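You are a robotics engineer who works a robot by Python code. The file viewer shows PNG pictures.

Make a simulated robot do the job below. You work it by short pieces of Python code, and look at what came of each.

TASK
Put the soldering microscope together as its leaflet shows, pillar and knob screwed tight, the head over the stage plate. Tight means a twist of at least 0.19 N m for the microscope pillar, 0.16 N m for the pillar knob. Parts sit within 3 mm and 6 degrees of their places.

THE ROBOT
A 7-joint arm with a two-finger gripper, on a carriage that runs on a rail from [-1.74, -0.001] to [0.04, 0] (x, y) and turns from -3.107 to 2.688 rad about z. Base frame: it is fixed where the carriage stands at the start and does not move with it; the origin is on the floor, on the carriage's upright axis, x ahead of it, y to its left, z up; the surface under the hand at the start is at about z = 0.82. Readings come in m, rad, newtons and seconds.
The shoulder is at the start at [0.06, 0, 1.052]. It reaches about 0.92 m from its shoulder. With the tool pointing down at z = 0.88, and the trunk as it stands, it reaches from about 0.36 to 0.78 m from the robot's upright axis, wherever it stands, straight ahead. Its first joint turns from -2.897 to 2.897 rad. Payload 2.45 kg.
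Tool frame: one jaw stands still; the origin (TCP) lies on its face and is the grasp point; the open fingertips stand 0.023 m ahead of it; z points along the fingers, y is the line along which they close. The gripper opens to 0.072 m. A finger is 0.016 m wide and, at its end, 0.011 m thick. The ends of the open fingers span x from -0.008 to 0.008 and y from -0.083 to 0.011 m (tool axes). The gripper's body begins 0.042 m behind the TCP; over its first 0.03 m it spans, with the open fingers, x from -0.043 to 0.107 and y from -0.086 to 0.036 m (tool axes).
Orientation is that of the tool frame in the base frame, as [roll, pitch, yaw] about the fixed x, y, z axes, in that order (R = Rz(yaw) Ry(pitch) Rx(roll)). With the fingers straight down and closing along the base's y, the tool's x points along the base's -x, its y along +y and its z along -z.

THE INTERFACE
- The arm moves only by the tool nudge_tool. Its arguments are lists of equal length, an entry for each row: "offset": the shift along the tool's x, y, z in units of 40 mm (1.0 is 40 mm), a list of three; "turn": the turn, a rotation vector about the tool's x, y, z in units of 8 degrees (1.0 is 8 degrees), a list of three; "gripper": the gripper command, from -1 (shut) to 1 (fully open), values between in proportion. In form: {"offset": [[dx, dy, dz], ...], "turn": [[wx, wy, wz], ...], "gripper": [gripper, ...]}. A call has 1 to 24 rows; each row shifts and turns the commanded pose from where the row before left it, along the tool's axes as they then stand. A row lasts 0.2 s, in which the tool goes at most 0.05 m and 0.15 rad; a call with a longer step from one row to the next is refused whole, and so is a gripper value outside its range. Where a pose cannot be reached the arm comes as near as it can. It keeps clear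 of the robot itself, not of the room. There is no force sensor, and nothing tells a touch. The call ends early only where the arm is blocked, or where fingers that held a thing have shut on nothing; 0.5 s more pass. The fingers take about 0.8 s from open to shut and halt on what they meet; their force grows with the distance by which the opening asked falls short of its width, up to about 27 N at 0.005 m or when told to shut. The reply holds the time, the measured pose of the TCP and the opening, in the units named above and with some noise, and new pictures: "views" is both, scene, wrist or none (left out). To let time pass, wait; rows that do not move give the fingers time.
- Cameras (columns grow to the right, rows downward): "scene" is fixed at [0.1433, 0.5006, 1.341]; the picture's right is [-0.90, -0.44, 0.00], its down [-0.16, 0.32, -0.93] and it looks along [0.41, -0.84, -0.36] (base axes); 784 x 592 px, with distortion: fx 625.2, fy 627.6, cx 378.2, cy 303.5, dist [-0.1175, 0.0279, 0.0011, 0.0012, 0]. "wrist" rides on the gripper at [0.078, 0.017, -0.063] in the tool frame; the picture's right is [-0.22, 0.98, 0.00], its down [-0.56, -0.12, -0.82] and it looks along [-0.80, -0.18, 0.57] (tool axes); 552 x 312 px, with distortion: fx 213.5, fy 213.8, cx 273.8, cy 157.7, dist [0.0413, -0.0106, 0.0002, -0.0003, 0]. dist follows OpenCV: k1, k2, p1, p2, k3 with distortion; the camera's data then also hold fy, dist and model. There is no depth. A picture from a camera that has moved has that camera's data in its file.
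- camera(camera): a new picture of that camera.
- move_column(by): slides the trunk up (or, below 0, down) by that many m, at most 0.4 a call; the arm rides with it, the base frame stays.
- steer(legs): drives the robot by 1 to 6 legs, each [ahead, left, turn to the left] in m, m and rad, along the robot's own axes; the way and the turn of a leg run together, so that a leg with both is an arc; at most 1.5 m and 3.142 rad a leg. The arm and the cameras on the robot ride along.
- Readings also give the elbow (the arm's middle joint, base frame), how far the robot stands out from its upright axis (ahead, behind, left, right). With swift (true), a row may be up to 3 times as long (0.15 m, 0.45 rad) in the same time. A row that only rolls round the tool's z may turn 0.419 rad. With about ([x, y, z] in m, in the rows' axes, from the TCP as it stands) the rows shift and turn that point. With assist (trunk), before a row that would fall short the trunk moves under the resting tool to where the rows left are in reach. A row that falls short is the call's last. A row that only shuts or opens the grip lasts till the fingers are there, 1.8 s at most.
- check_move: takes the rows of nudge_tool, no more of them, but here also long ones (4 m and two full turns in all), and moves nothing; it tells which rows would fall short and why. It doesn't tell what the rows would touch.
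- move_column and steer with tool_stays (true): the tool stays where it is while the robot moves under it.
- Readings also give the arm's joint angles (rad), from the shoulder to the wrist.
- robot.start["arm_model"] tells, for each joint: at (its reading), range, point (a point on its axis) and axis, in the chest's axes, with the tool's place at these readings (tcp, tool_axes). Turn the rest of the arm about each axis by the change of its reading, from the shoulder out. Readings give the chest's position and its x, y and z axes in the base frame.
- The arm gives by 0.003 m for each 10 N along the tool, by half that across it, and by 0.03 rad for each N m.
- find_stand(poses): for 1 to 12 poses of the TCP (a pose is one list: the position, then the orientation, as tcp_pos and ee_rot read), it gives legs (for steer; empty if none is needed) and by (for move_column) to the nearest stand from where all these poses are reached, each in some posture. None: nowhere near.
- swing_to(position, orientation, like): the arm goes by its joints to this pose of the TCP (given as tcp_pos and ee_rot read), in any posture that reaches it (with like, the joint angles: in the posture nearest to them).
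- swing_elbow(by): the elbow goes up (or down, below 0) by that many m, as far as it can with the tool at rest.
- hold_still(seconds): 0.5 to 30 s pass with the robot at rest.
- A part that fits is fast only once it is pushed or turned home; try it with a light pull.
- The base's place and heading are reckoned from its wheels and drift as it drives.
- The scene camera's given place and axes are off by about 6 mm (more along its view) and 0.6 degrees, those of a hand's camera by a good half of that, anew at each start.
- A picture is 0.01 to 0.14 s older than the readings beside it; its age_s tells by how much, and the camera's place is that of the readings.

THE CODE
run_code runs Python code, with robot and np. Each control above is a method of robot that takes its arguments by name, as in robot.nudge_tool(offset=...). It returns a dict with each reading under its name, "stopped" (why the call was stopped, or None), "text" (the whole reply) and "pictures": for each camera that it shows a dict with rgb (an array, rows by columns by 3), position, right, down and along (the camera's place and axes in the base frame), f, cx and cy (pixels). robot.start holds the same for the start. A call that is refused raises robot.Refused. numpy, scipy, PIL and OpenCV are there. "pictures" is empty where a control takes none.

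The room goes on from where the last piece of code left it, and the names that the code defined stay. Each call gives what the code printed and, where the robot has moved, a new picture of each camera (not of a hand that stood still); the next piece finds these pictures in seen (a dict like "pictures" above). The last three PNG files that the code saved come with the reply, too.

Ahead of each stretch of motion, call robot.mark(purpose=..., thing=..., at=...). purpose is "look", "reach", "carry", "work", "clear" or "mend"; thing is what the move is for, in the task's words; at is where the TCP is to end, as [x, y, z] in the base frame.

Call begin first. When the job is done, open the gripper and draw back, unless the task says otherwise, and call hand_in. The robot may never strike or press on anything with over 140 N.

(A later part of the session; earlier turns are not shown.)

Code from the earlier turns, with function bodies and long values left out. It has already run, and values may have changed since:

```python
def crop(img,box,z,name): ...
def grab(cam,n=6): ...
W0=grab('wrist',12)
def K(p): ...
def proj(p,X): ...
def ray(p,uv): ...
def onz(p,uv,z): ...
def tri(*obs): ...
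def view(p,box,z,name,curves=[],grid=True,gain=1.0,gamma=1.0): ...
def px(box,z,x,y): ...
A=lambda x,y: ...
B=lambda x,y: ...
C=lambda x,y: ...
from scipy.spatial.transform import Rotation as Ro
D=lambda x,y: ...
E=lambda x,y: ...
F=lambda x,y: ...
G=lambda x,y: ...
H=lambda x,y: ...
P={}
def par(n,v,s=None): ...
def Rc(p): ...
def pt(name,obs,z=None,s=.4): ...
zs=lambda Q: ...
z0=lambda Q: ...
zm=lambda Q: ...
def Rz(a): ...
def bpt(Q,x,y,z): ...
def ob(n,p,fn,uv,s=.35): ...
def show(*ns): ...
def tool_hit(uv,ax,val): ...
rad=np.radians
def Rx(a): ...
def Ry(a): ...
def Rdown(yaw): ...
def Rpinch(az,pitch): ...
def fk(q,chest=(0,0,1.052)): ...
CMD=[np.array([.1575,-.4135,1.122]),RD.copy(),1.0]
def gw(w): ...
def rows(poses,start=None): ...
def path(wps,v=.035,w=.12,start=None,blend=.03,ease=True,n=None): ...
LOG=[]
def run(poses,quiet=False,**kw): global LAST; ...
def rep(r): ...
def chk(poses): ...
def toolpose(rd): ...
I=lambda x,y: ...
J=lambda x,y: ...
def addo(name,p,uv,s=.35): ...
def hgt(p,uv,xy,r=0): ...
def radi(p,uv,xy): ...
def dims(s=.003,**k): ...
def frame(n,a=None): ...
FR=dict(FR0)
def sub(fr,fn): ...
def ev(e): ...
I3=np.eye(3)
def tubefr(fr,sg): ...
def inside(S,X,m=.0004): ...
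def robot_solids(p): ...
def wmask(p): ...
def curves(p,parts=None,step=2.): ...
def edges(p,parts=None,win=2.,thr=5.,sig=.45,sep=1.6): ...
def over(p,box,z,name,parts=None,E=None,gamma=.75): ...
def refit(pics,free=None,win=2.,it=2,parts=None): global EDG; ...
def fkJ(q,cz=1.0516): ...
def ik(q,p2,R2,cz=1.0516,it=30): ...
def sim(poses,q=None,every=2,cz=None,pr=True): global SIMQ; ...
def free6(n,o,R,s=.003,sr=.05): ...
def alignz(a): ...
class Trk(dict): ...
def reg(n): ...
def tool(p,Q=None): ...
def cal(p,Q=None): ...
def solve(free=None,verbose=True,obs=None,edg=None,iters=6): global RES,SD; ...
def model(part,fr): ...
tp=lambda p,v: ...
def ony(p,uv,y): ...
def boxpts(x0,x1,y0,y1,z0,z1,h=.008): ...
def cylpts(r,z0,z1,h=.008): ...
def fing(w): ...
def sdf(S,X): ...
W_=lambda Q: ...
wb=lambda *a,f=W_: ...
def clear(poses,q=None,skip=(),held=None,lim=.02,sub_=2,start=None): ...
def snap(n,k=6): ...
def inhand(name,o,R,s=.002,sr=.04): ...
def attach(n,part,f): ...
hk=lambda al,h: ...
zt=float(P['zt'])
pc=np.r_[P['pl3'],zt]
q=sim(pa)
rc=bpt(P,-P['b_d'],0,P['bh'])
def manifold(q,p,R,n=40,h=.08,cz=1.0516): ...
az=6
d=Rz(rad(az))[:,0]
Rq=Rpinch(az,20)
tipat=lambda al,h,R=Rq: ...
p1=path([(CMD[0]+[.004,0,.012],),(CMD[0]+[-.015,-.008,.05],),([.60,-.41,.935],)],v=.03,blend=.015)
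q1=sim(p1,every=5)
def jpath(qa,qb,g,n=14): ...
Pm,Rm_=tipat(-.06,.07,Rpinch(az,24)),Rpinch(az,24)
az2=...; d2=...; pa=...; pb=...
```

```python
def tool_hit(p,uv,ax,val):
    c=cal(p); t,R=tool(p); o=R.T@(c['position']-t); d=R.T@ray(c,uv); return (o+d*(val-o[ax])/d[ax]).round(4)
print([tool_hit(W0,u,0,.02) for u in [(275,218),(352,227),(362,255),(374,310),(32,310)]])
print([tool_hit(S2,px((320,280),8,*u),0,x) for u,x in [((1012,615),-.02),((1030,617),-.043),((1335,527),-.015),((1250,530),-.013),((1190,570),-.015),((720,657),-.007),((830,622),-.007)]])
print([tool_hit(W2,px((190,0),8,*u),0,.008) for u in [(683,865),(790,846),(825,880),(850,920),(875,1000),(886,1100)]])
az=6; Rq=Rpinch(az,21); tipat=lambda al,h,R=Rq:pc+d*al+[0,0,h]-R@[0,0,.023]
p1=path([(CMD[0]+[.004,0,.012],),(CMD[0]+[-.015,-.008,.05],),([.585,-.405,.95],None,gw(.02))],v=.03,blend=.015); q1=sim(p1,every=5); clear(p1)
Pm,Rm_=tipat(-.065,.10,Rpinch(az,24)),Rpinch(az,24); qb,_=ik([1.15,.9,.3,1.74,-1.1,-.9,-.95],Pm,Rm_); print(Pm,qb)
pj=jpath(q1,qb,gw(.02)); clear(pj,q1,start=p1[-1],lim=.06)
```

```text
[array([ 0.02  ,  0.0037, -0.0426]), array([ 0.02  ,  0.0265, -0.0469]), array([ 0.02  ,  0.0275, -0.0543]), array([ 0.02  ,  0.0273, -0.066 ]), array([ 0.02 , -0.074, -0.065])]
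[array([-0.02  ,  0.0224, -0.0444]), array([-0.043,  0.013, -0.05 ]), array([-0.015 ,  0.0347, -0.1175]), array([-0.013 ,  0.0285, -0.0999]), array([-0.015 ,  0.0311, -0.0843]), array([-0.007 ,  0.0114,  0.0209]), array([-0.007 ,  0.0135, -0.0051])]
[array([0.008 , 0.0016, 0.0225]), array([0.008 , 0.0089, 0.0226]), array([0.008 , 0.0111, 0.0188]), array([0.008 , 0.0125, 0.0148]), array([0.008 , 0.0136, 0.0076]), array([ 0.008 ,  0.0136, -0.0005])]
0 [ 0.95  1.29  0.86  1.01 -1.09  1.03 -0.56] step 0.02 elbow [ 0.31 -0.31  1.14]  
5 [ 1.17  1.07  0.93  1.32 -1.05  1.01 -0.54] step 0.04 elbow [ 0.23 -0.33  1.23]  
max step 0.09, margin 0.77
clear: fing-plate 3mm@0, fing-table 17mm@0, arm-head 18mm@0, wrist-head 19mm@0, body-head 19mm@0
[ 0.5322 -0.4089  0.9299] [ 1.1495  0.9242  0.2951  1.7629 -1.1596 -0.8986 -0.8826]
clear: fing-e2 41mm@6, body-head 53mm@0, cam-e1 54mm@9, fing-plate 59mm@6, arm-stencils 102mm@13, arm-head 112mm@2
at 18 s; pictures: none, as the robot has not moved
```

```python
def swing(p,R,like):
    global LAST
    r=robot.swing_to(position=list(map(float,p)),orientation=Ro.from_matrix(R).as_euler('xyz').tolist(),like=list(map(float,like))); LAST=r; CMD[0]=np.array(p,float); CMD[1]=R; LOG.append((list(CMD),r)); rep(r); print(r['stopped']); return r
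Rq=Rpinch(az,20); tipat=lambda al,h,R=Rq:pc+d*al+[0,0,h]-R@[0,0,.023]
robot.mark(purpose='reach',thing='stage plate',at=tipat(-.039,.0105).tolist())
run(p1); r=swing(Pm,Rm_,qb)
ok=np.abs(np.array(r['joint angles'])-qb).max()<.3 and np.linalg.norm(r['tcp_pos']-Pm)<.004
if ok:
    pa=path([(tipat(-.056,.017),Rq)],v=.025); sim(pa,pr=False); run(pa); snap(7)
    over(W7,(150,0,390,180),6,'a.png'); over(S7,(320,280,500,420),8,'b.png')
```

```text
t 20.1 cmd [ 0.585 -0.405  0.95 ] meas-cmd mm [-0.5  0.4  0.5] rot deg [-0.05  0.29 -0.05] open 0.0193 q [1.171, 1.068, 0.925, 1.323, -1.049, 1.012, -0.539] elbow [0.2326, -0.3262, 1.2281] chest z 1.052
t 24.0 cmd [ 0.5322 -0.4089  0.9299] meas-cmd mm [-0.2  0.3  0.8] rot deg [-0.37  0.21  0.18] open 0.0193 q [1.14, 0.923, 0.283, 1.759, -1.157, -0.906, -0.881] elbow [0.2147, -0.3098, 1.2677] chest z 1.0524
None
max step 0.05, margin 0.81
t 25.4 cmd [ 0.5406 -0.408   0.8454] meas-cmd mm [ 0.2 -0.8  1.2] rot deg [-0.02  0.18  0.  ] open 0.0193 q [1.141, 1.134, 0.295, 1.684, -1.037, -0.991, -1.047] elbow [0.2295, -0.3439, 1.1908] chest z 1.0524
fk-cmd mm [0.6 0.5 0.4] cam resid world mm [-0.6  1.4 -0.3]
at 25 s; pictures: scene, wrist, a.png, b.png
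```

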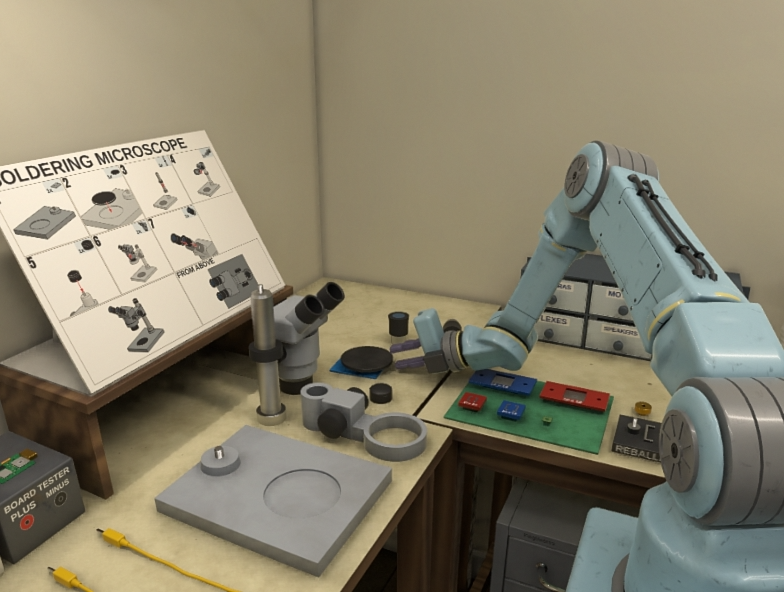

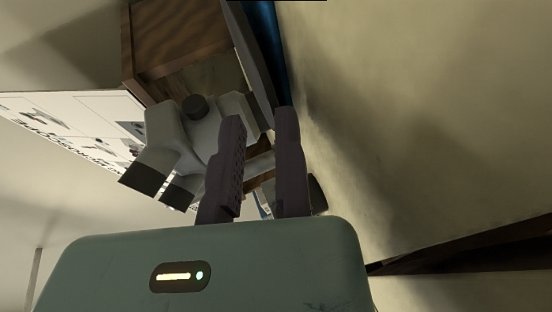

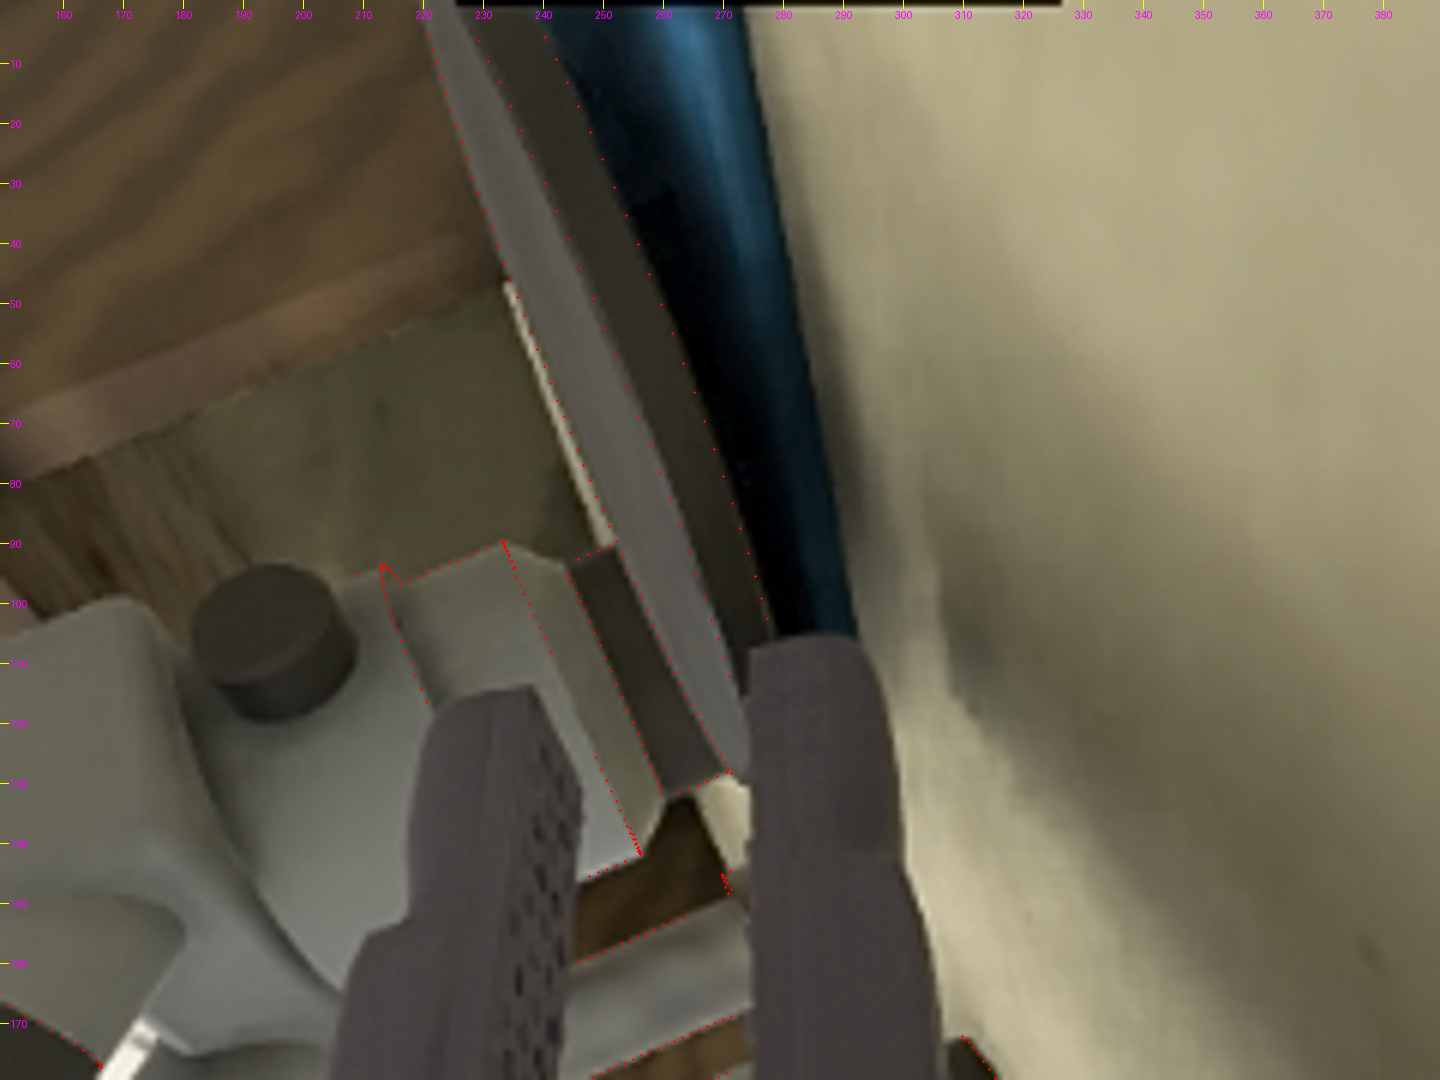

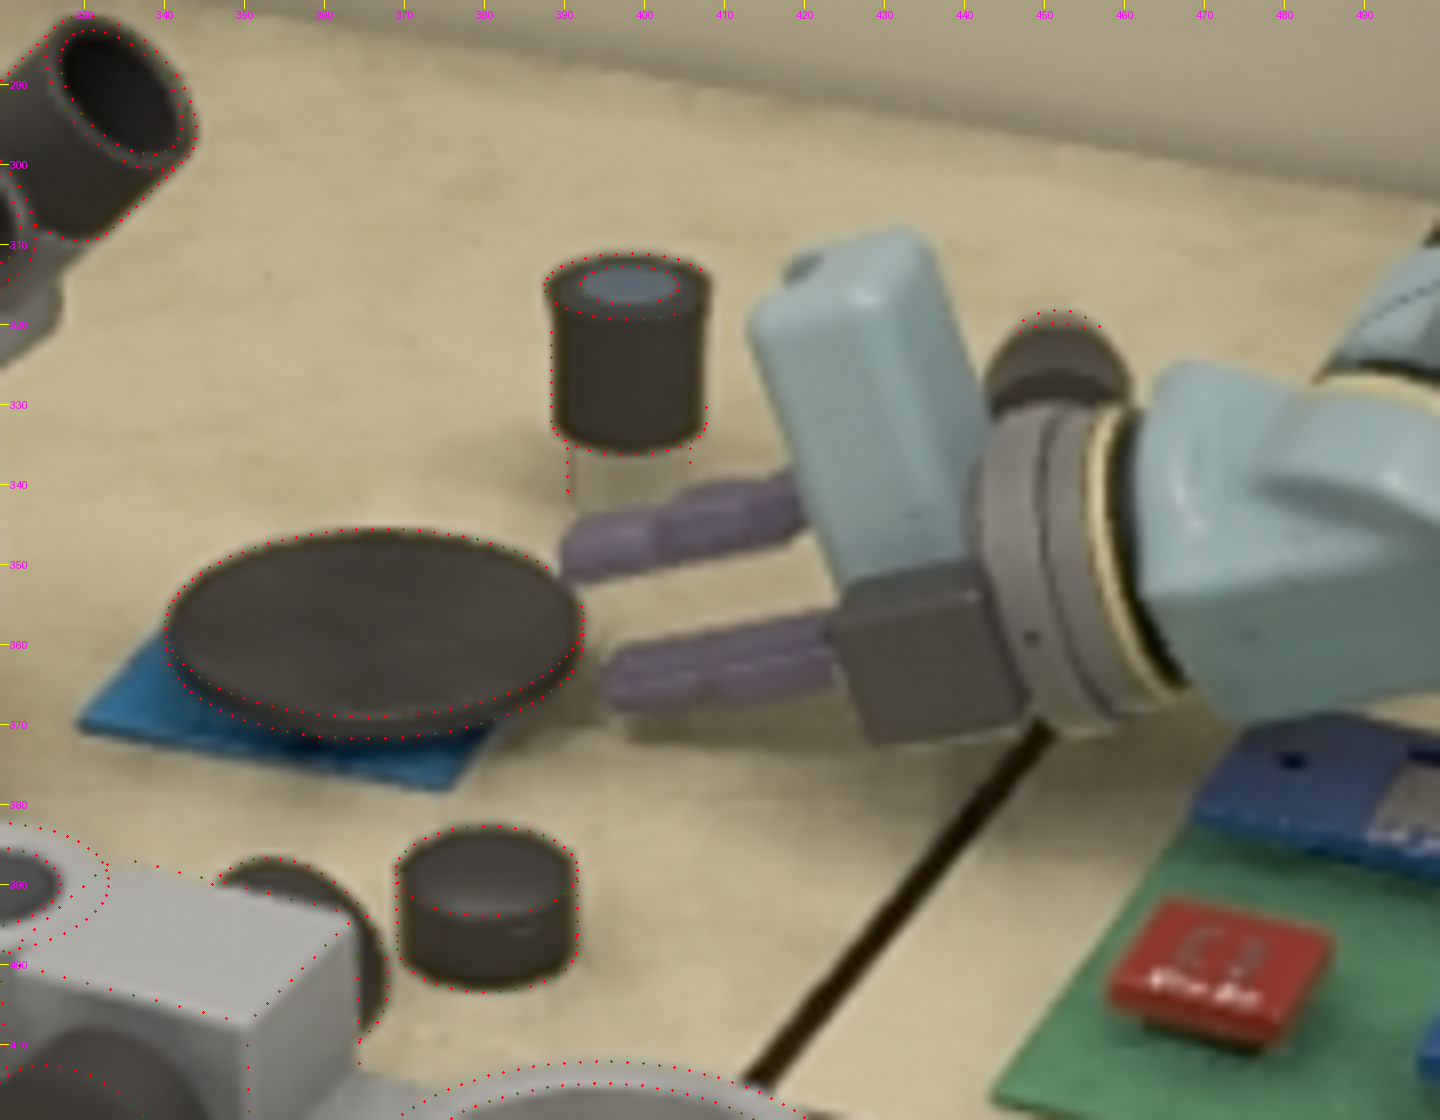

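```python
refit([W7],win=2,it=2); show('T7','pl3','zt','w_t'); t,R=tool(W7); print('true-cmd',(t-CMD[0])*1000, 'tip',t+R@[0,0,.023]-np.r_[P['pl3'],P['zt']])
print([ (t+R@tool_hit(S7,(476,369.6),0,x)).round(4) for x in (-.015,-.025,-.035)])
off=t-CMD[0]; zt=float(P['zt']); pc=np.r_[P['pl3'],zt]
Rq=Rpinch(az,21.5); tipat=lambda al,h,R=Rq:pc+d*al+[0,0,h]-R@[0,0,.023]-off*.7
g=CMD[2]
pa=[(tipat(-.052,.0125),Rq,g),(tipat(-.049,.0098),Rq,g),(tipat(-.044,.0094),Rq,g),(tipat(-.0395,.0094),Rq,g),(tipat(-.037,.0094),Rq,g)]
run(pa); par('pl4',P['pl3'].copy(),.003); FR['plate']=frame('pl4'); snap(8)
over(W8,(150,0,390,180),6,'a.png'); over(S8,(320,280,500,420),8,'b.png')
```

```text
rms 0.50 n 7893 it 5
rms 0.49 n 7887 it 2
T7 [ 0.0001 -0.0001  0.0001  0.0007  0.0018  0.0008] +- [0.0003 0.0003 0.0002 0.0007 0.0007 0.0009]
pl3 [ 0.6175 -0.3999] +- [0.0003 0.0004]
zt 0.8204 +- 0.0004
w_t [-0.0011 -0.0022 -0.0082] +- [0.0003 0.0003 0.0004]
true-cmd [ 0.4925 -0.2597  0.9178] tip [-0.055  -0.0061  0.018 ]
[array([ 0.4147, -0.4066,  0.8546]), array([ 0.4118, -0.3969,  0.8599]), array([ 0.409 , -0.3871,  0.8651])]
t 26.9 cmd [ 0.5591 -0.4058  0.8376] meas-cmd mm [-0.5 -0.4  1.8] rot deg [ 0.   -0.   -0.17] open 0.0193 q [1.101, 1.152, 0.286, 1.641, -1.037, -0.953, -1.035] elbow [0.2448, -0.3405, 1.1822] chest z 1.0524
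fk-cmd mm [-1.1 -0.   0.1] cam resid world mm [ 1.3  0.1 -0.4]
at 27 s; pictures: scene, wrist, a.png, b.png
```

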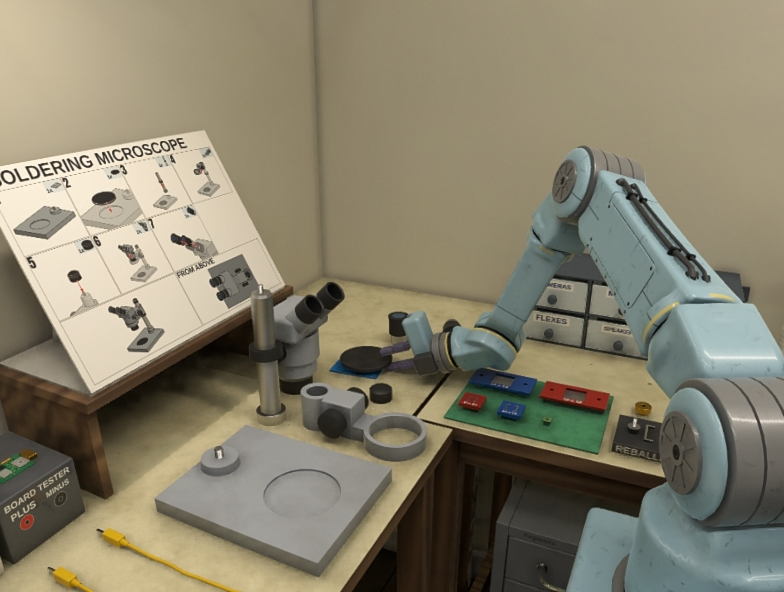

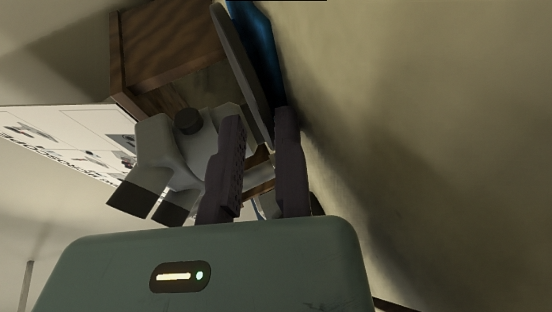

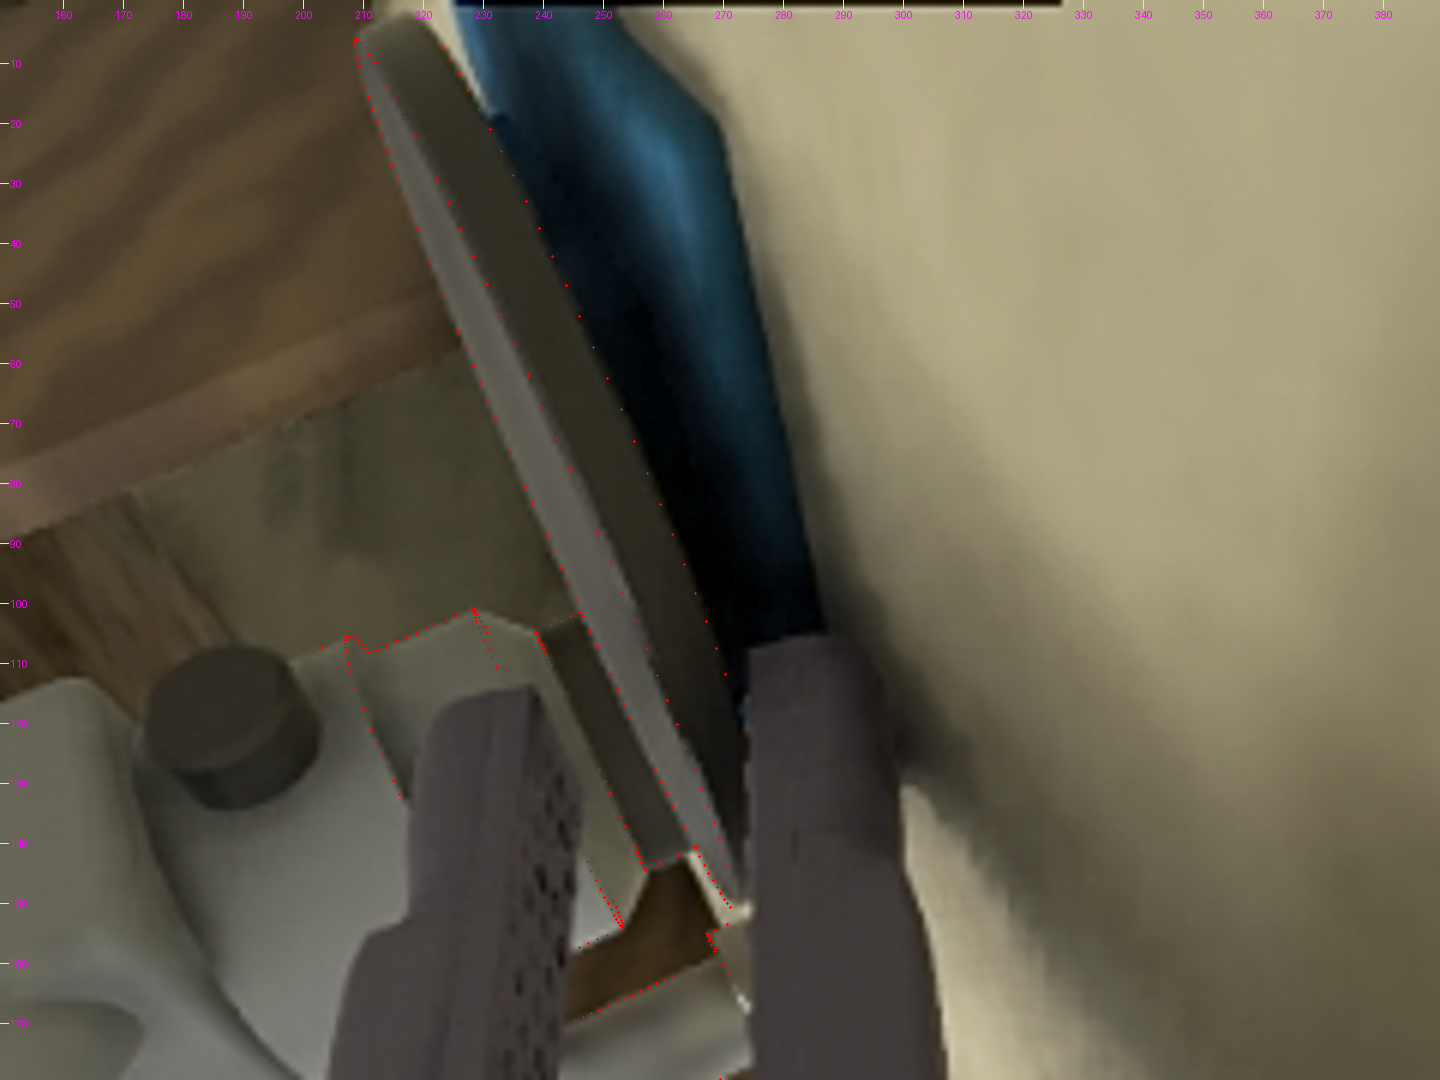

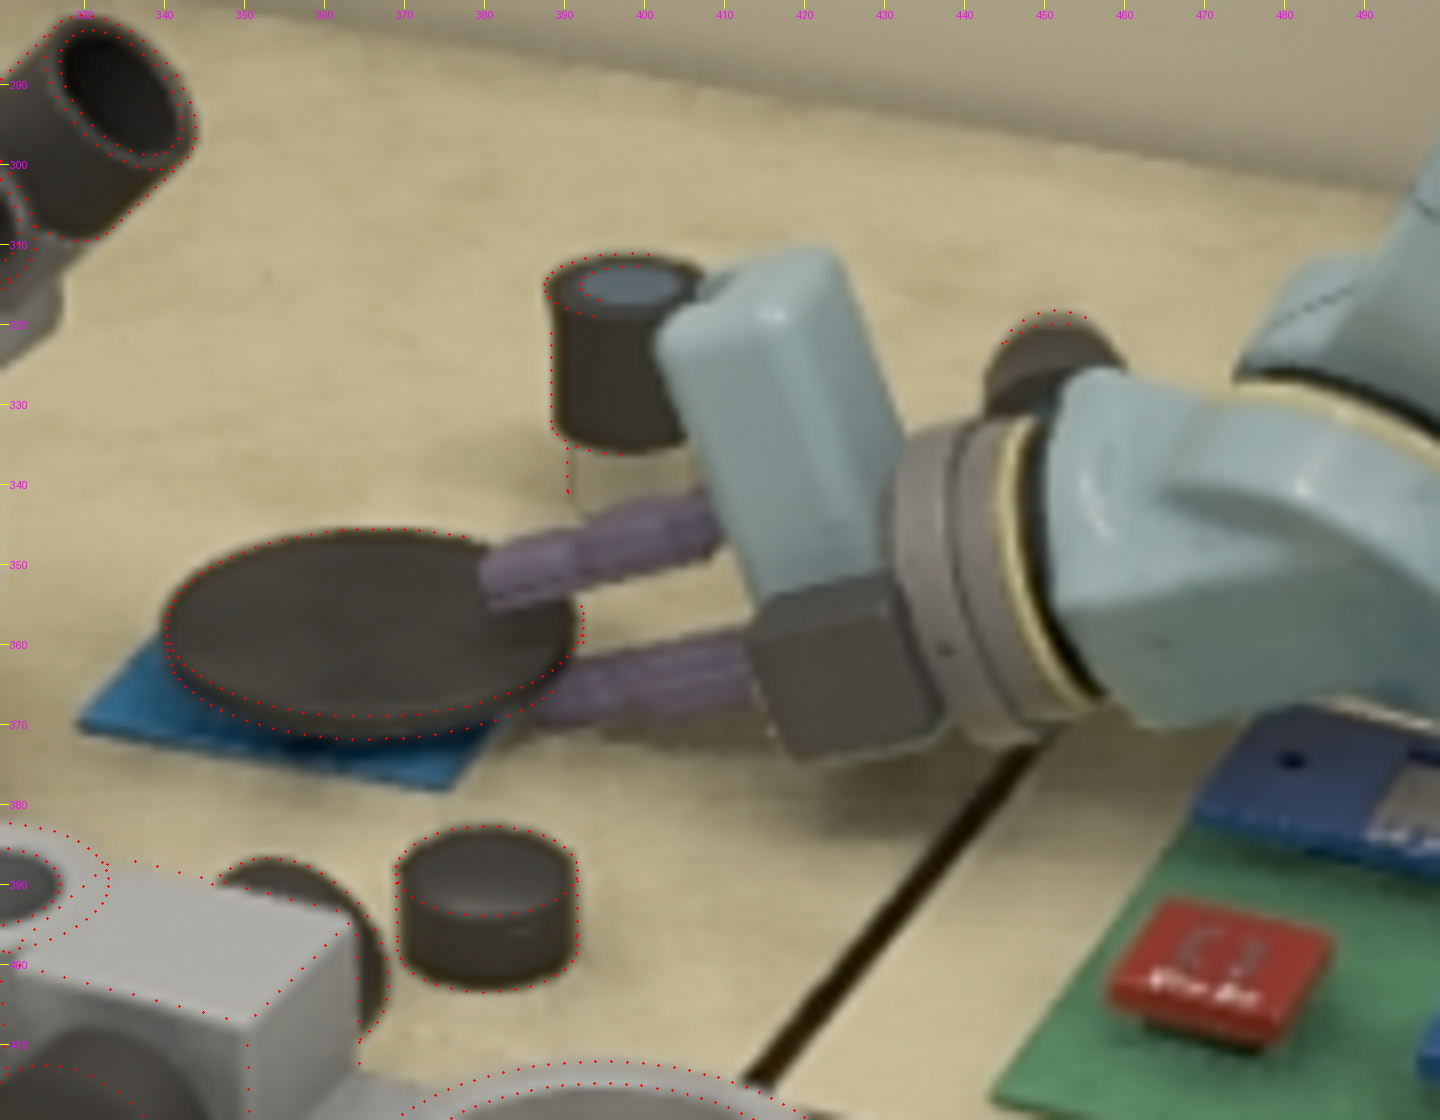

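```python
robot.mark(purpose='carry',thing='stage plate',at=(rc-Rz(rad(35))[:,0]*.055+[0,0,.04]).tolist())
R1=Rpinch(az,19.5);R2=Rpinch(az,17)
pa=[(tipat(-.0365,.015,R1),R1,gw(.016)),(tipat(-.0355,.024,R2),R2,gw(.013)),(tipat(-.0355,.024,R2),R2,-1.)]
pa+=path([(tipat(-.036,.045,R2),),(tipat(-.06,.08,R2),)],start=pa[-1],v=.02,blend=.01); sim(pa,pr=False)
run(pa); FR['plate']=None; snap(9)
f=inhand('plH',[0,float(P['pl_h']-P['pl_t']),.023-.009+.047],Rx(np.pi/2),.004,.1); attach(9,'plate',f)
over(W9,(150,0,390,180),6,'a.png'); over(S9,(320,260,500,400),8,'b.png')
```

```text
max step 0.03, margin 0.82
t 29.4 cmd [ 0.5356 -0.4082  0.9064] meas-cmd mm [-0.8 -0.3 -0.6] rot deg [ 0.1   0.15 -0.11] open 0.0058 q [1.18, 1.021, 0.328, 1.751, -1.04, -1.019, -0.993] elbow [0.2076, -0.3313, 1.2328] chest z 1.0523
fk-cmd mm [-0.8  0.2 -0.2] cam resid world mm [ 0.9  1.  -1.4]
at 29 s; pictures: scene, wrist, a.png, b.png
```

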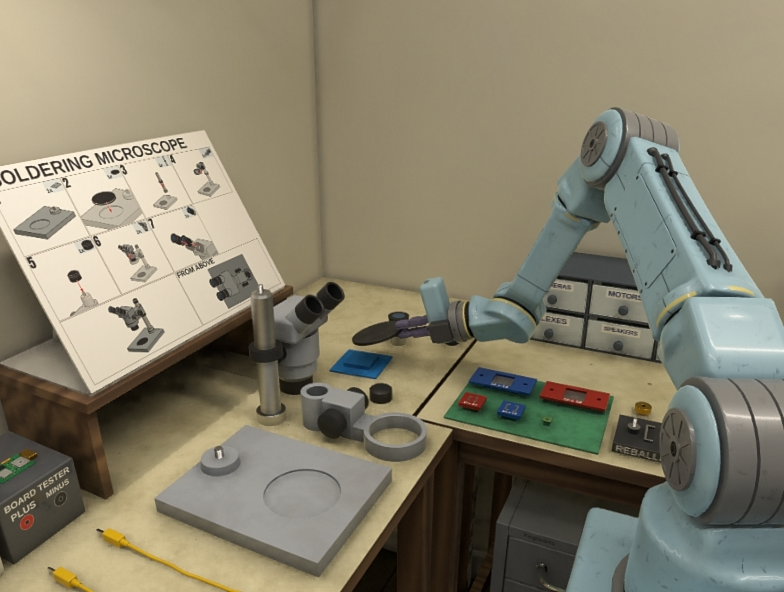

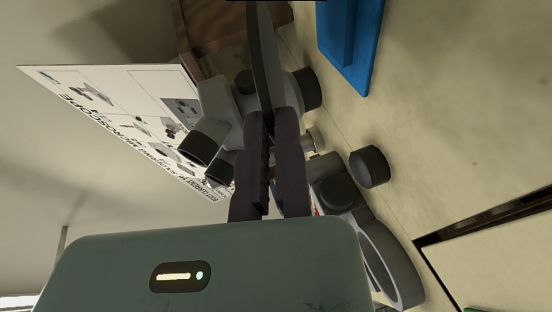

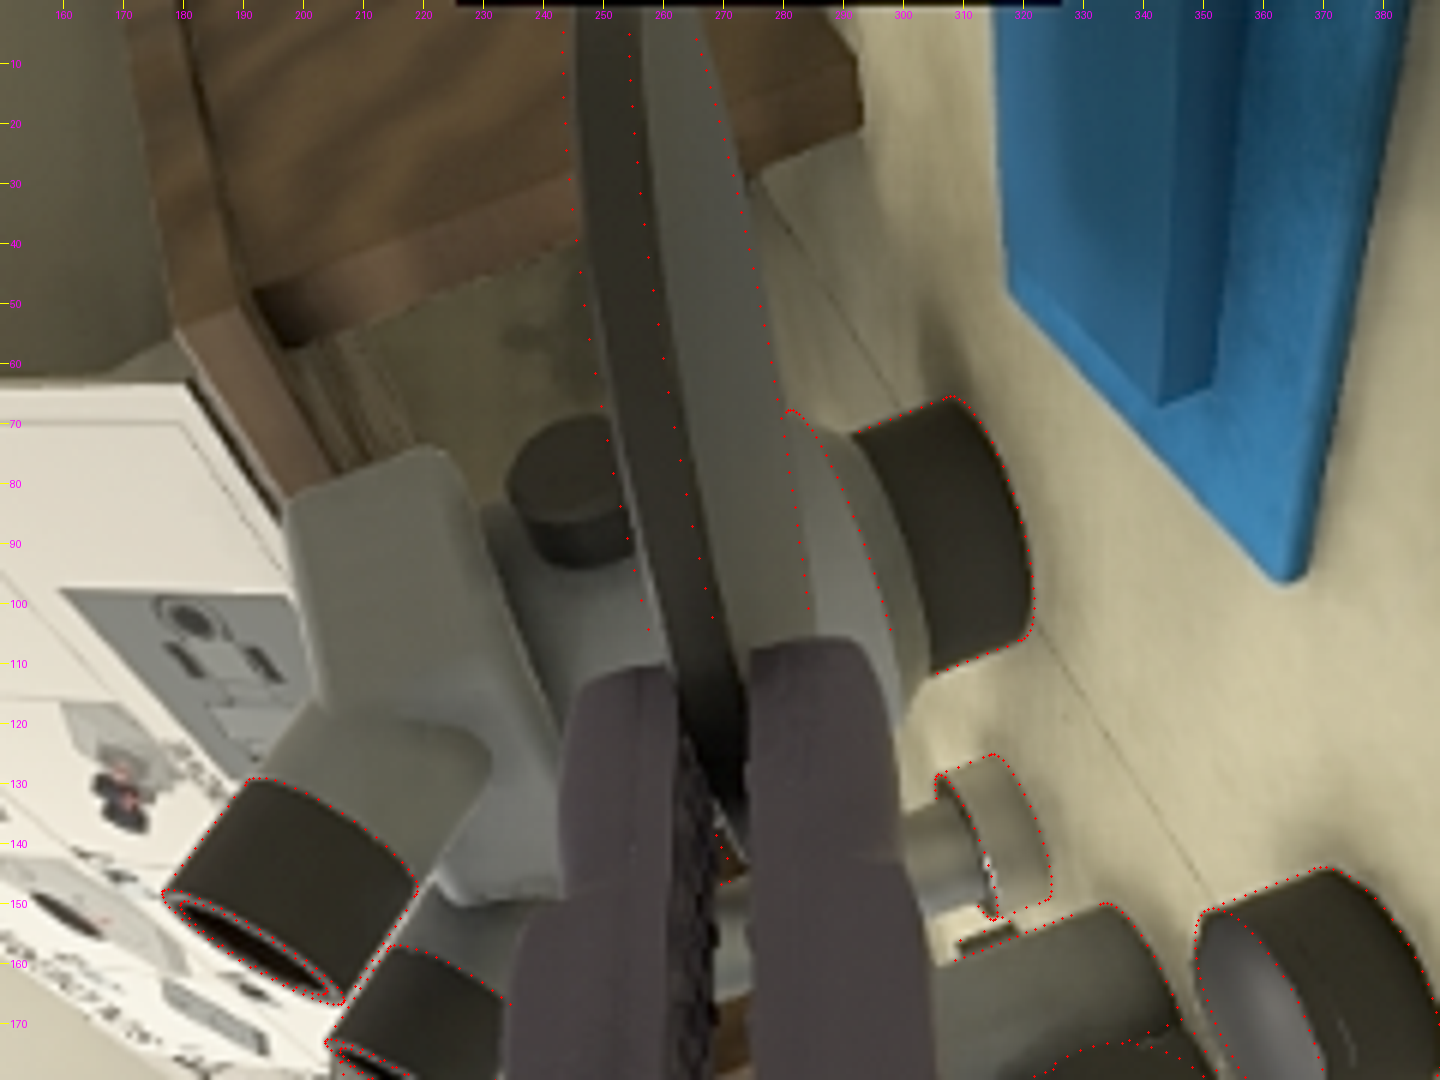

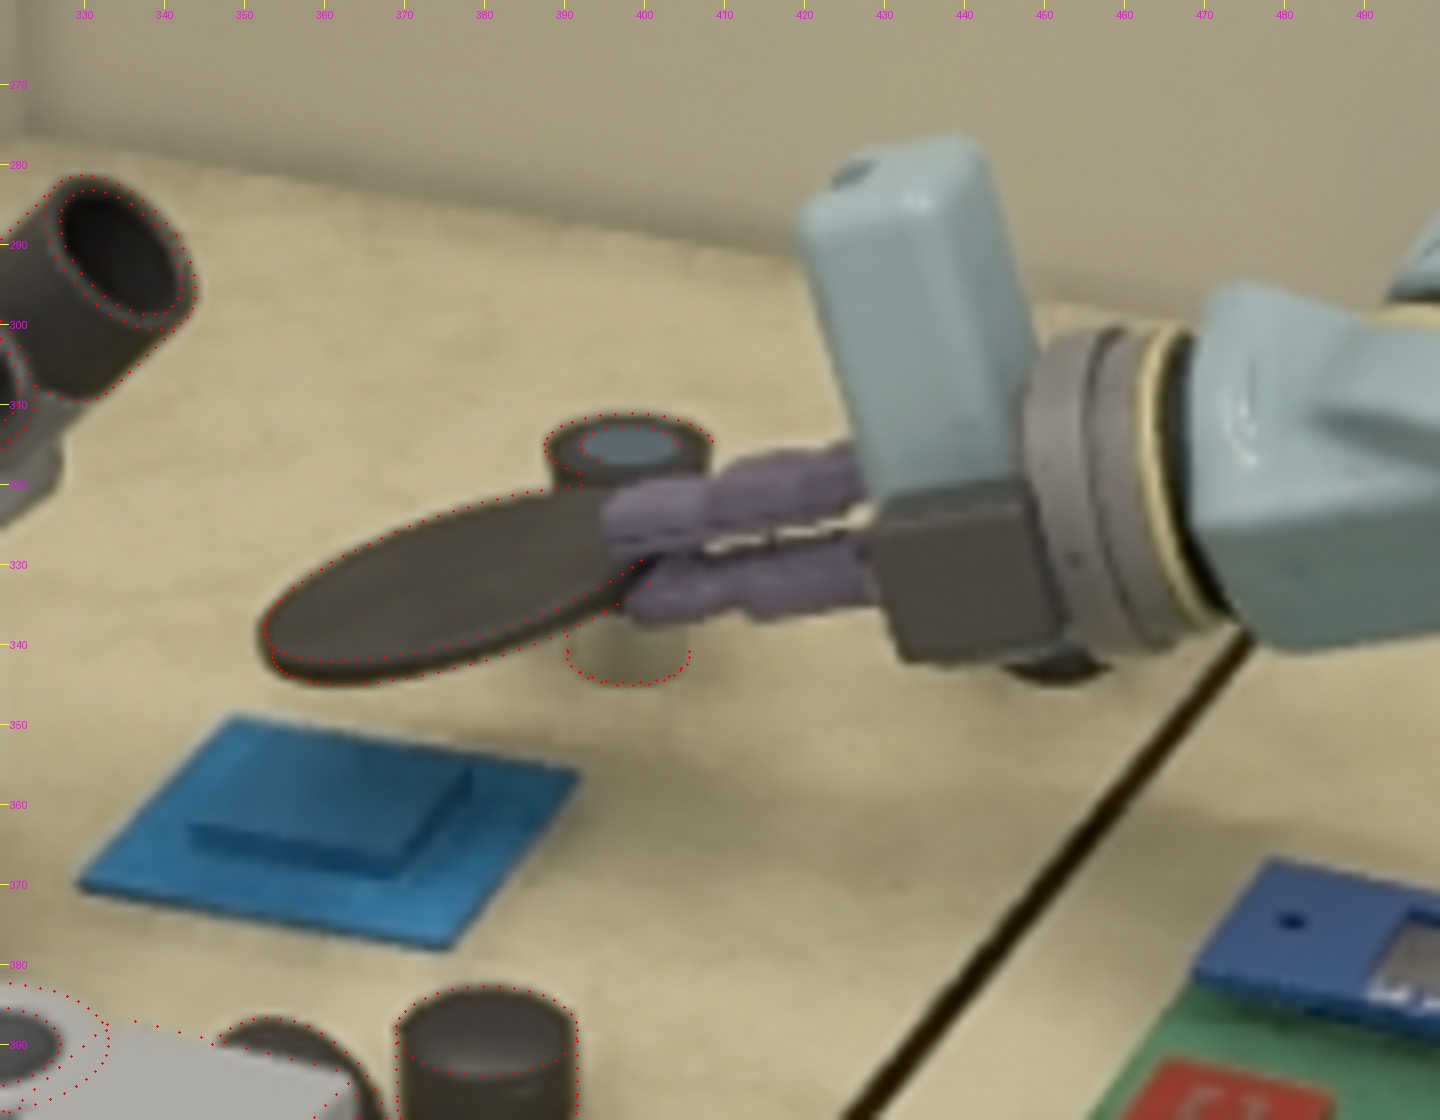

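```python
P['plH_o']=P['plH_o']+[0,.0012,.0005]
refit([W9],win=2,it=2); refit([S9],win=1.5,it=1,parts=['plate']); show('plH_o','plH_a','w_t','T9')
def plate_in_tool(f):
    o,R=f(P); c=o+R[:,2]*(P['pl_h']-P['pl_t']); u=np.array([0,0,1.]); u-=R[:,2]*(u@R[:,2]); u/=np.linalg.norm(u); return c,c+u*P['pl_r']
cH,EH=plate_in_tool(f); print(cH,EH)
held=cH+cylpts(.047,0,.005)@Rx(np.pi/2).T
rc=bpt(P,-P['b_d'],0,P['bh']); az2=33; d2=Rz(rad(az2))[:,0]; R3=Rpinch(az2,24)
Pa=rc+d2*.045+[0,0,.014]-R3@EH
pa=path([([.475,-.35,.945],Rpinch(14,19)),([.45,-.2,.945],Rpinch(az2-3,23)),(Pa+[-.005,-.03,.02],R3),(Pa,)],v=.04,blend=.05); q=sim(pa,every=3); clear(pa,held=held)
Rl=Rpinch(az2,34); pb=path([(rc-d2*.04+[0,0,.011]-Rl@[0,0,.023],Rl),(rc-d2*.055+[0,0,.011]-Rl@[0,0,.023],)],start=pa[-1]); sim(pb,q); clear(pb,q,start=pa[-1])
```

```text
rms 0.50 n 8494 it 5
rms 0.50 n 8496 it 5
rms 0.50 n 8583 it 5
plH_o [0.0005 0.0134 0.0632] +- [0.0005 0.0003 0.0005]
plH_a [ 0.0013 -0.0009  0.0004] +- [0.0015 0.0018 0.0995]
w_t [-0.0011 -0.0023 -0.0082] +- [0.0003 0.0003 0.0004]
T9 [ 0.0004  0.0001  0.     -0.0008  0.0005  0.0014] +- [0.0002 0.0002 0.0002 0.0007 0.0006 0.0007]
[0.0005 0.0009 0.0631] [0.0005 0.0008 0.1102]
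0 [ 1.2   0.99  0.33  1.81 -1.06 -1.04 -0.99] step 0.05 elbow [ 0.2  -0.33  1.25]  
3 [ 1.22  0.82  0.32  2.1  -1.17 -1.1  -1.04] step 0.09 elbow [ 0.18 -0.3   1.3 ]  
6 [ 1.11  0.76  0.35  2.32 -1.13 -1.08 -1.22] step 0.08 elbow [ 0.21 -0.27  1.32]  
9 [ 0.9   0.84  0.42  2.48 -0.72 -1.09 -1.57] step 0.16 elbow [ 0.28 -0.25  1.3 ]  
10 [ 0.86  0.88  0.42  2.49 -0.64 -1.12 -1.63] step 0.08 elbow [ 0.29 -0.24  1.28]  
max step 0.16, margin 0.08
clear: held-base 14mm@10
0 [ 0.83  0.88  0.4   2.48 -0.62 -1.08 -1.65] step 0.04 elbow [ 0.3  -0.24  1.28]  
2 [ 0.79  0.89  0.33  2.49 -0.62 -1.01 -1.69] step 0.03 elbow [ 0.31 -0.23  1.28]  
max step 0.09, margin 0.08
clear: fing-base 2mm@2, body-base 19mm@1
at 29 s; pictures: none, as the robot has not moved
```

```python
run(pa); snap(10); f2=inhand('plH2',f(P)[0],f(P)[1],.003,.1); attach(10,'plate',f2)
over(W10,(150,0,450,200),4.8,'a.png'); over(S10,(190,400,440,560),6,'b.png')
```

```text
t 32.1 cmd [ 0.4697 -0.055   0.9008] meas-cmd mm [ 0.1 -0.6 -1.4] rot deg [-0.01  0.02 -0.24] open 0.0058 q [0.848, 0.883, 0.415, 2.487, -0.63, -1.136, -1.625] elbow [0.292, -0.2421, 1.2828] chest z 1.0515
fk-cmd mm [ 0.3  1.4 -2. ] cam resid world mm [ 0.4 -1.1 -0.6]
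at 32 s; pictures: scene, wrist, a.png, b.png
```

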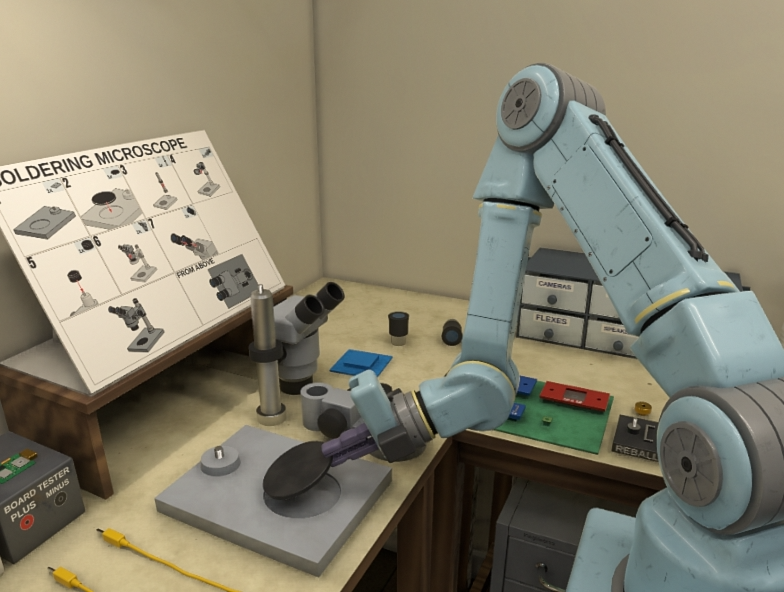

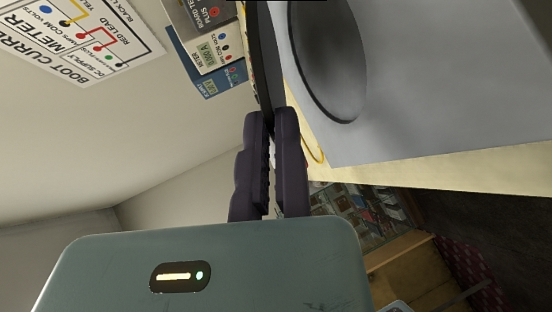

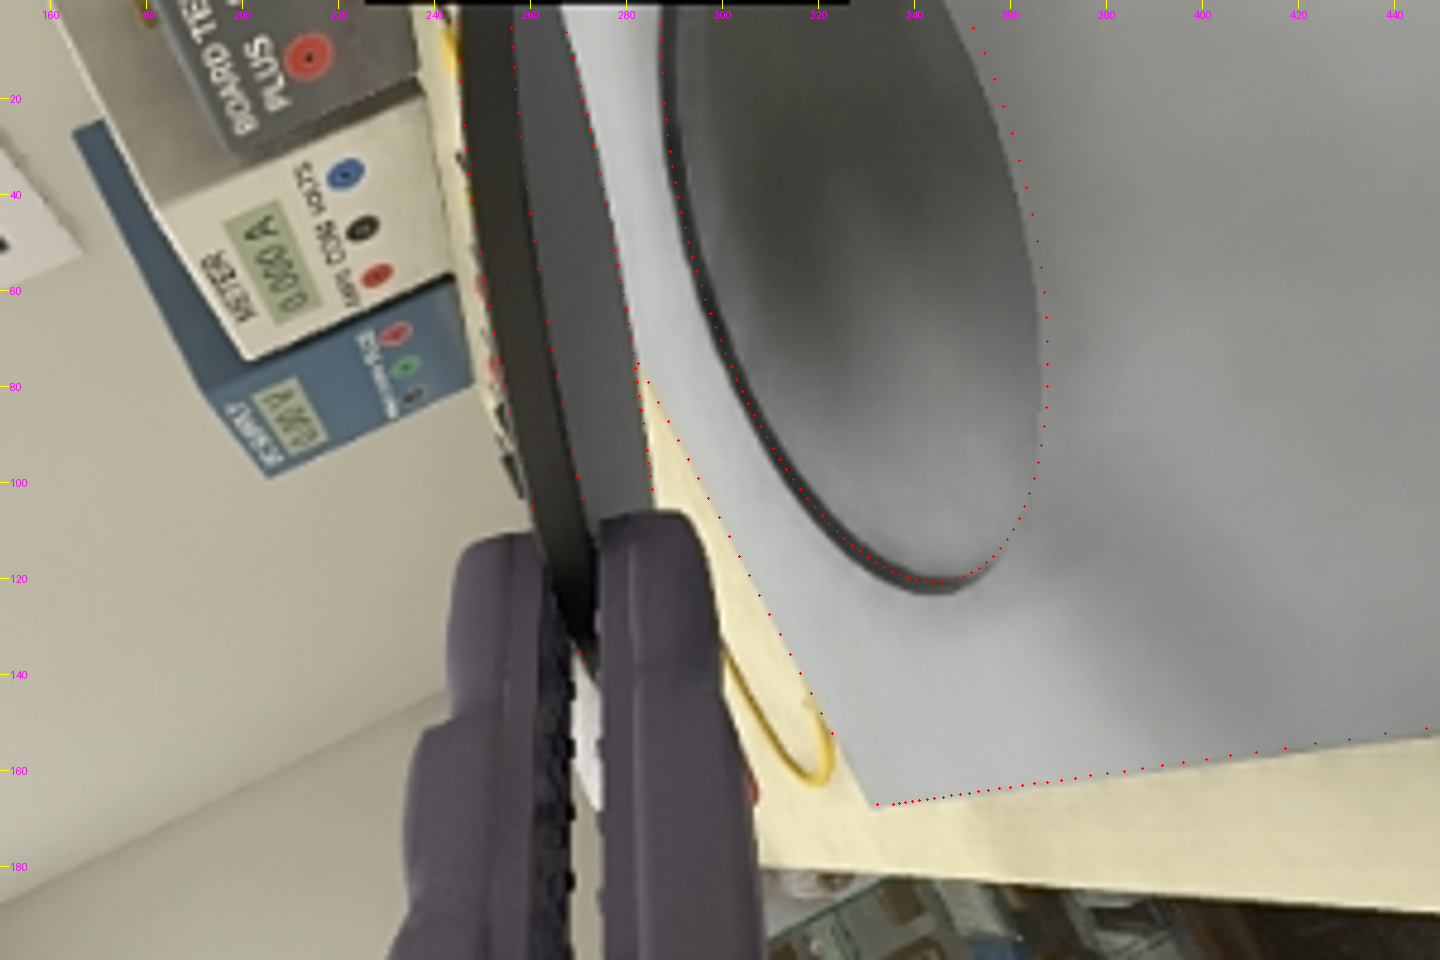

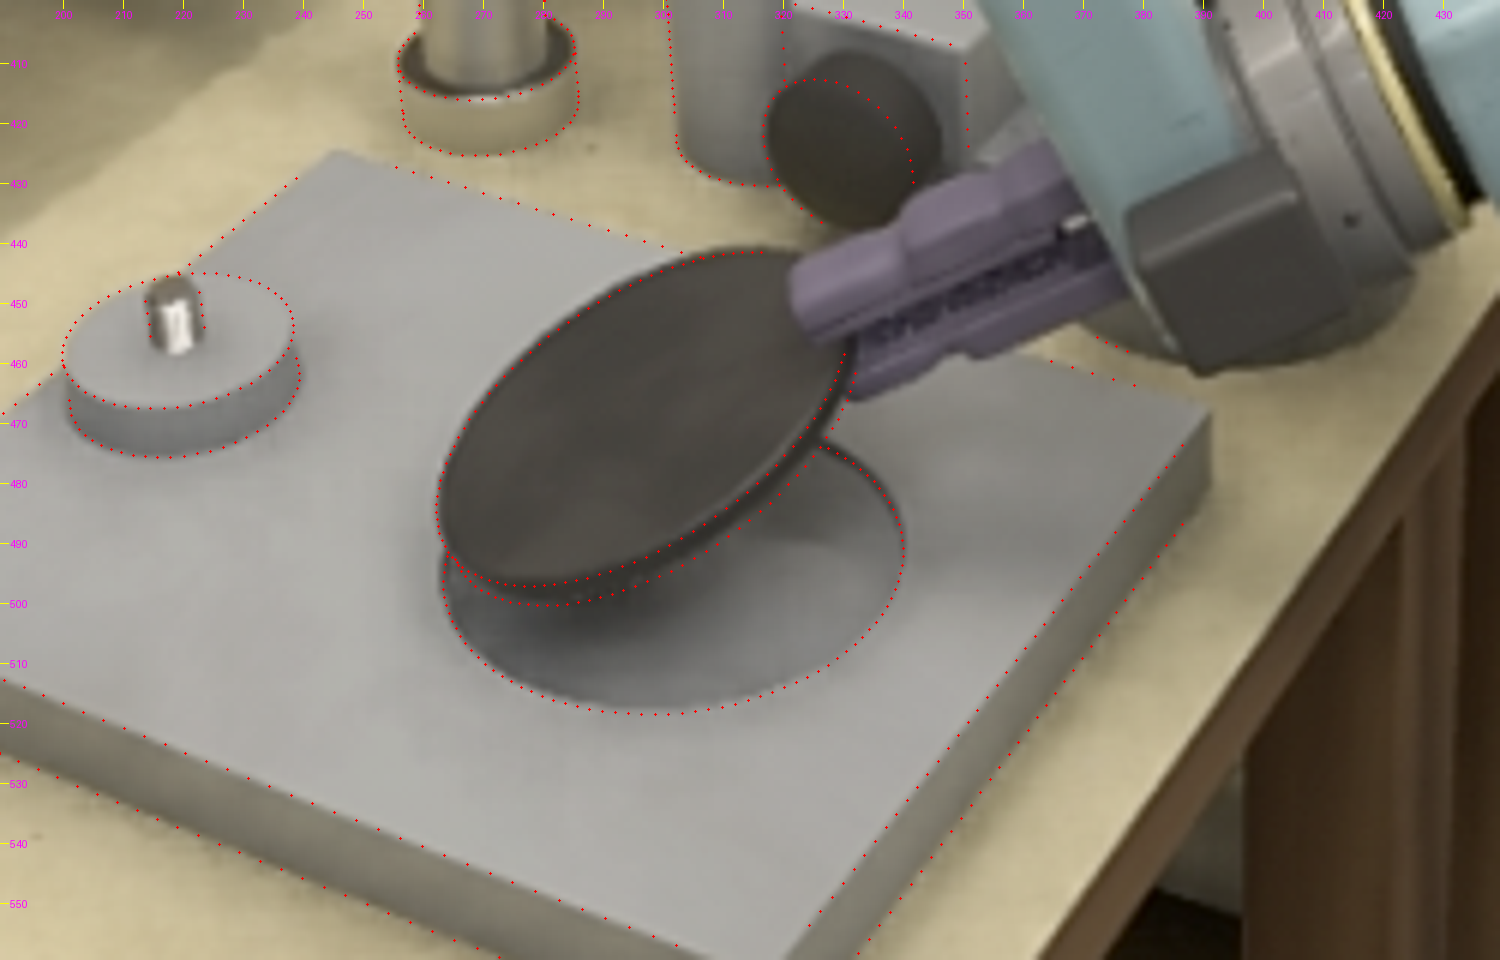

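```python
_model2=model
def model(part,fr):
    C,S=_model2(part,fr)
    if part=='base' and CLOSE:
        f=sub(fr,lambda Q:([-Q['b_d'],0,0],I3)); C=[c for c in C if c[3]!='recess']+[('c',f,[ev('b_rr2'),ev('bh')],'recess top')]
    return C,S
dims(b_rr2=.0478); CLOSE=True
refit([W10],win=2,it=2); CLOSE=False; refit([S10],win=1.5,it=1,parts=['plate']); show('plH2_o','plH2_a','T10','b','ba','b_d','b_rr','b_rr2','bh','zt')
cH,EH=plate_in_tool(f2); t,R=tool(W10); off=t-CMD[0]; dR=R@CMD[1].T; print(off,np.degrees(Ro.from_matrix(dR).as_rotvec()),EH)
rc=bpt(P,-P['b_d'],0,P['bh']); print(rc)
w=cal(W10)
for uv in [px((150,0),4.8,682,100),px((150,0),4.8,790,455)]:
    print('depth',[ (z,round(np.linalg.norm(onz(w,uv,rc[2]-z/1000)[:2]-rc[:2]),4)) for z in (2,3,4)])
NH=2*cH-EH; dep=.0032
def Epose(al,h,pit): R=Rpinch(az2,pit); return (rc+d2*al+[0,0,h]-dR@R@EH-off*[1,1,.7],R)
def Npose(al,h,pit): R=Rpinch(az2,pit); return (rc+d2*al+[0,0,h]-dR@R@NH-off*[1,1,.7],R)
pa=path([Epose(.0435,.002,21),Epose(.0448,-dep+.0005,20)],v=.005,w=.04,blend=.003); pa.append((*Epose(.046,-dep,20),-1.)); pa.append((*pa[-1][:2],gw(.018)))
for tl,pit in [(18,23),(15,27),(12.5,32),(10.7,38),(10.2,44)]:
    pa.append((*Npose(.0485-.0942*np.cos(rad(tl)),.0942*np.sin(rad(tl))-dep,pit),gw(.018)))
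for al,pit in [(-.047,49),(-.051,52),(-.056,54)]: pa.append((*Npose(al,.0135,pit),gw(.018)))
q=sim(pa); clear(pa)
```

```text
rms 0.50 n 8792 it 5
rms 0.50 n 8799 it 5
rms 0.50 n 8905 it 5
plH2_o [0.0017 0.0137 0.0622] +- [0.0004 0.0003 0.0004]
plH2_a [-0.0022 -0.0026  0.05  ] +- [0.0012 0.0017 0.0918]
T10 [ 0.0004 -0.0003  0.     -0.0004 -0.0009  0.0001] +- [0.0003 0.0003 0.0002 0.0009 0.001  0.0009]
b [ 0.6454 -0.025 ] +- [0.0004 0.0005]
ba 0.0006 +- 0.0008
b_d 0.1295 +- 0.0002
b_rr 0.0478 +- 0.0001
b_rr2 0.0482 +- 0.0001
bh 0.021 +- 0.0001
zt 0.8202 +- 0.0004
[ 0.0006  0.0001 -0.0016] [-0.0219 -0.052  -0.203 ] [0.0017 0.0012 0.1093]
[ 0.5158 -0.0251  0.8412]
depth [(2, np.float64(0.0437)), (3, np.float64(0.0457)), (4, np.float64(0.0478))]
depth [(2, np.float64(0.0438)), (3, np.float64(0.0462)), (4, np.float64(0.0486))]
0 [ 0.85  0.89  0.41  2.49 -0.64 -1.14 -1.63] step 0.01 elbow [ 0.29 -0.24  1.28]  
2 [ 0.86  0.93  0.41  2.49 -0.64 -1.19 -1.65] step 0.02 elbow [ 0.3  -0.25  1.26]  
4 [ 0.87  0.98  0.41  2.48 -0.64 -1.23 -1.67] step 0.02 elbow [ 0.3  -0.26  1.25]  
6 [ 0.87  0.99  0.41  2.47 -0.63 -1.23 -1.68] step 0.00 elbow [ 0.3  -0.26  1.24]  
8 [ 0.84  0.97  0.39  2.47 -0.62 -1.19 -1.67] step 0.05 elbow [ 0.31 -0.25  1.25]  
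10 [ 0.77  0.89  0.35  2.47 -0.59 -1.04 -1.67] step 0.09 elbow [ 0.31 -0.23  1.28]  
12 [ 0.66  0.79  0.31  2.45 -0.59 -0.79 -1.65] step 0.13 elbow [ 0.32 -0.18  1.31]  
14 [ 0.6   0.73  0.29  2.43 -0.62 -0.6  -1.64] step 0.07 elbow [ 0.31 -0.16  1.33]  
15 [ 0.59  0.71  0.28  2.43 -0.64 -0.56 -1.64] step 0.04 elbow [ 0.31 -0.16  1.33]  
max step 0.13, margin 0.08
clear: fing-base 2mm@12, body-base 17mm@6, cam-bracket 19mm@6
at 32 s; pictures: none, as the robot has not moved
```

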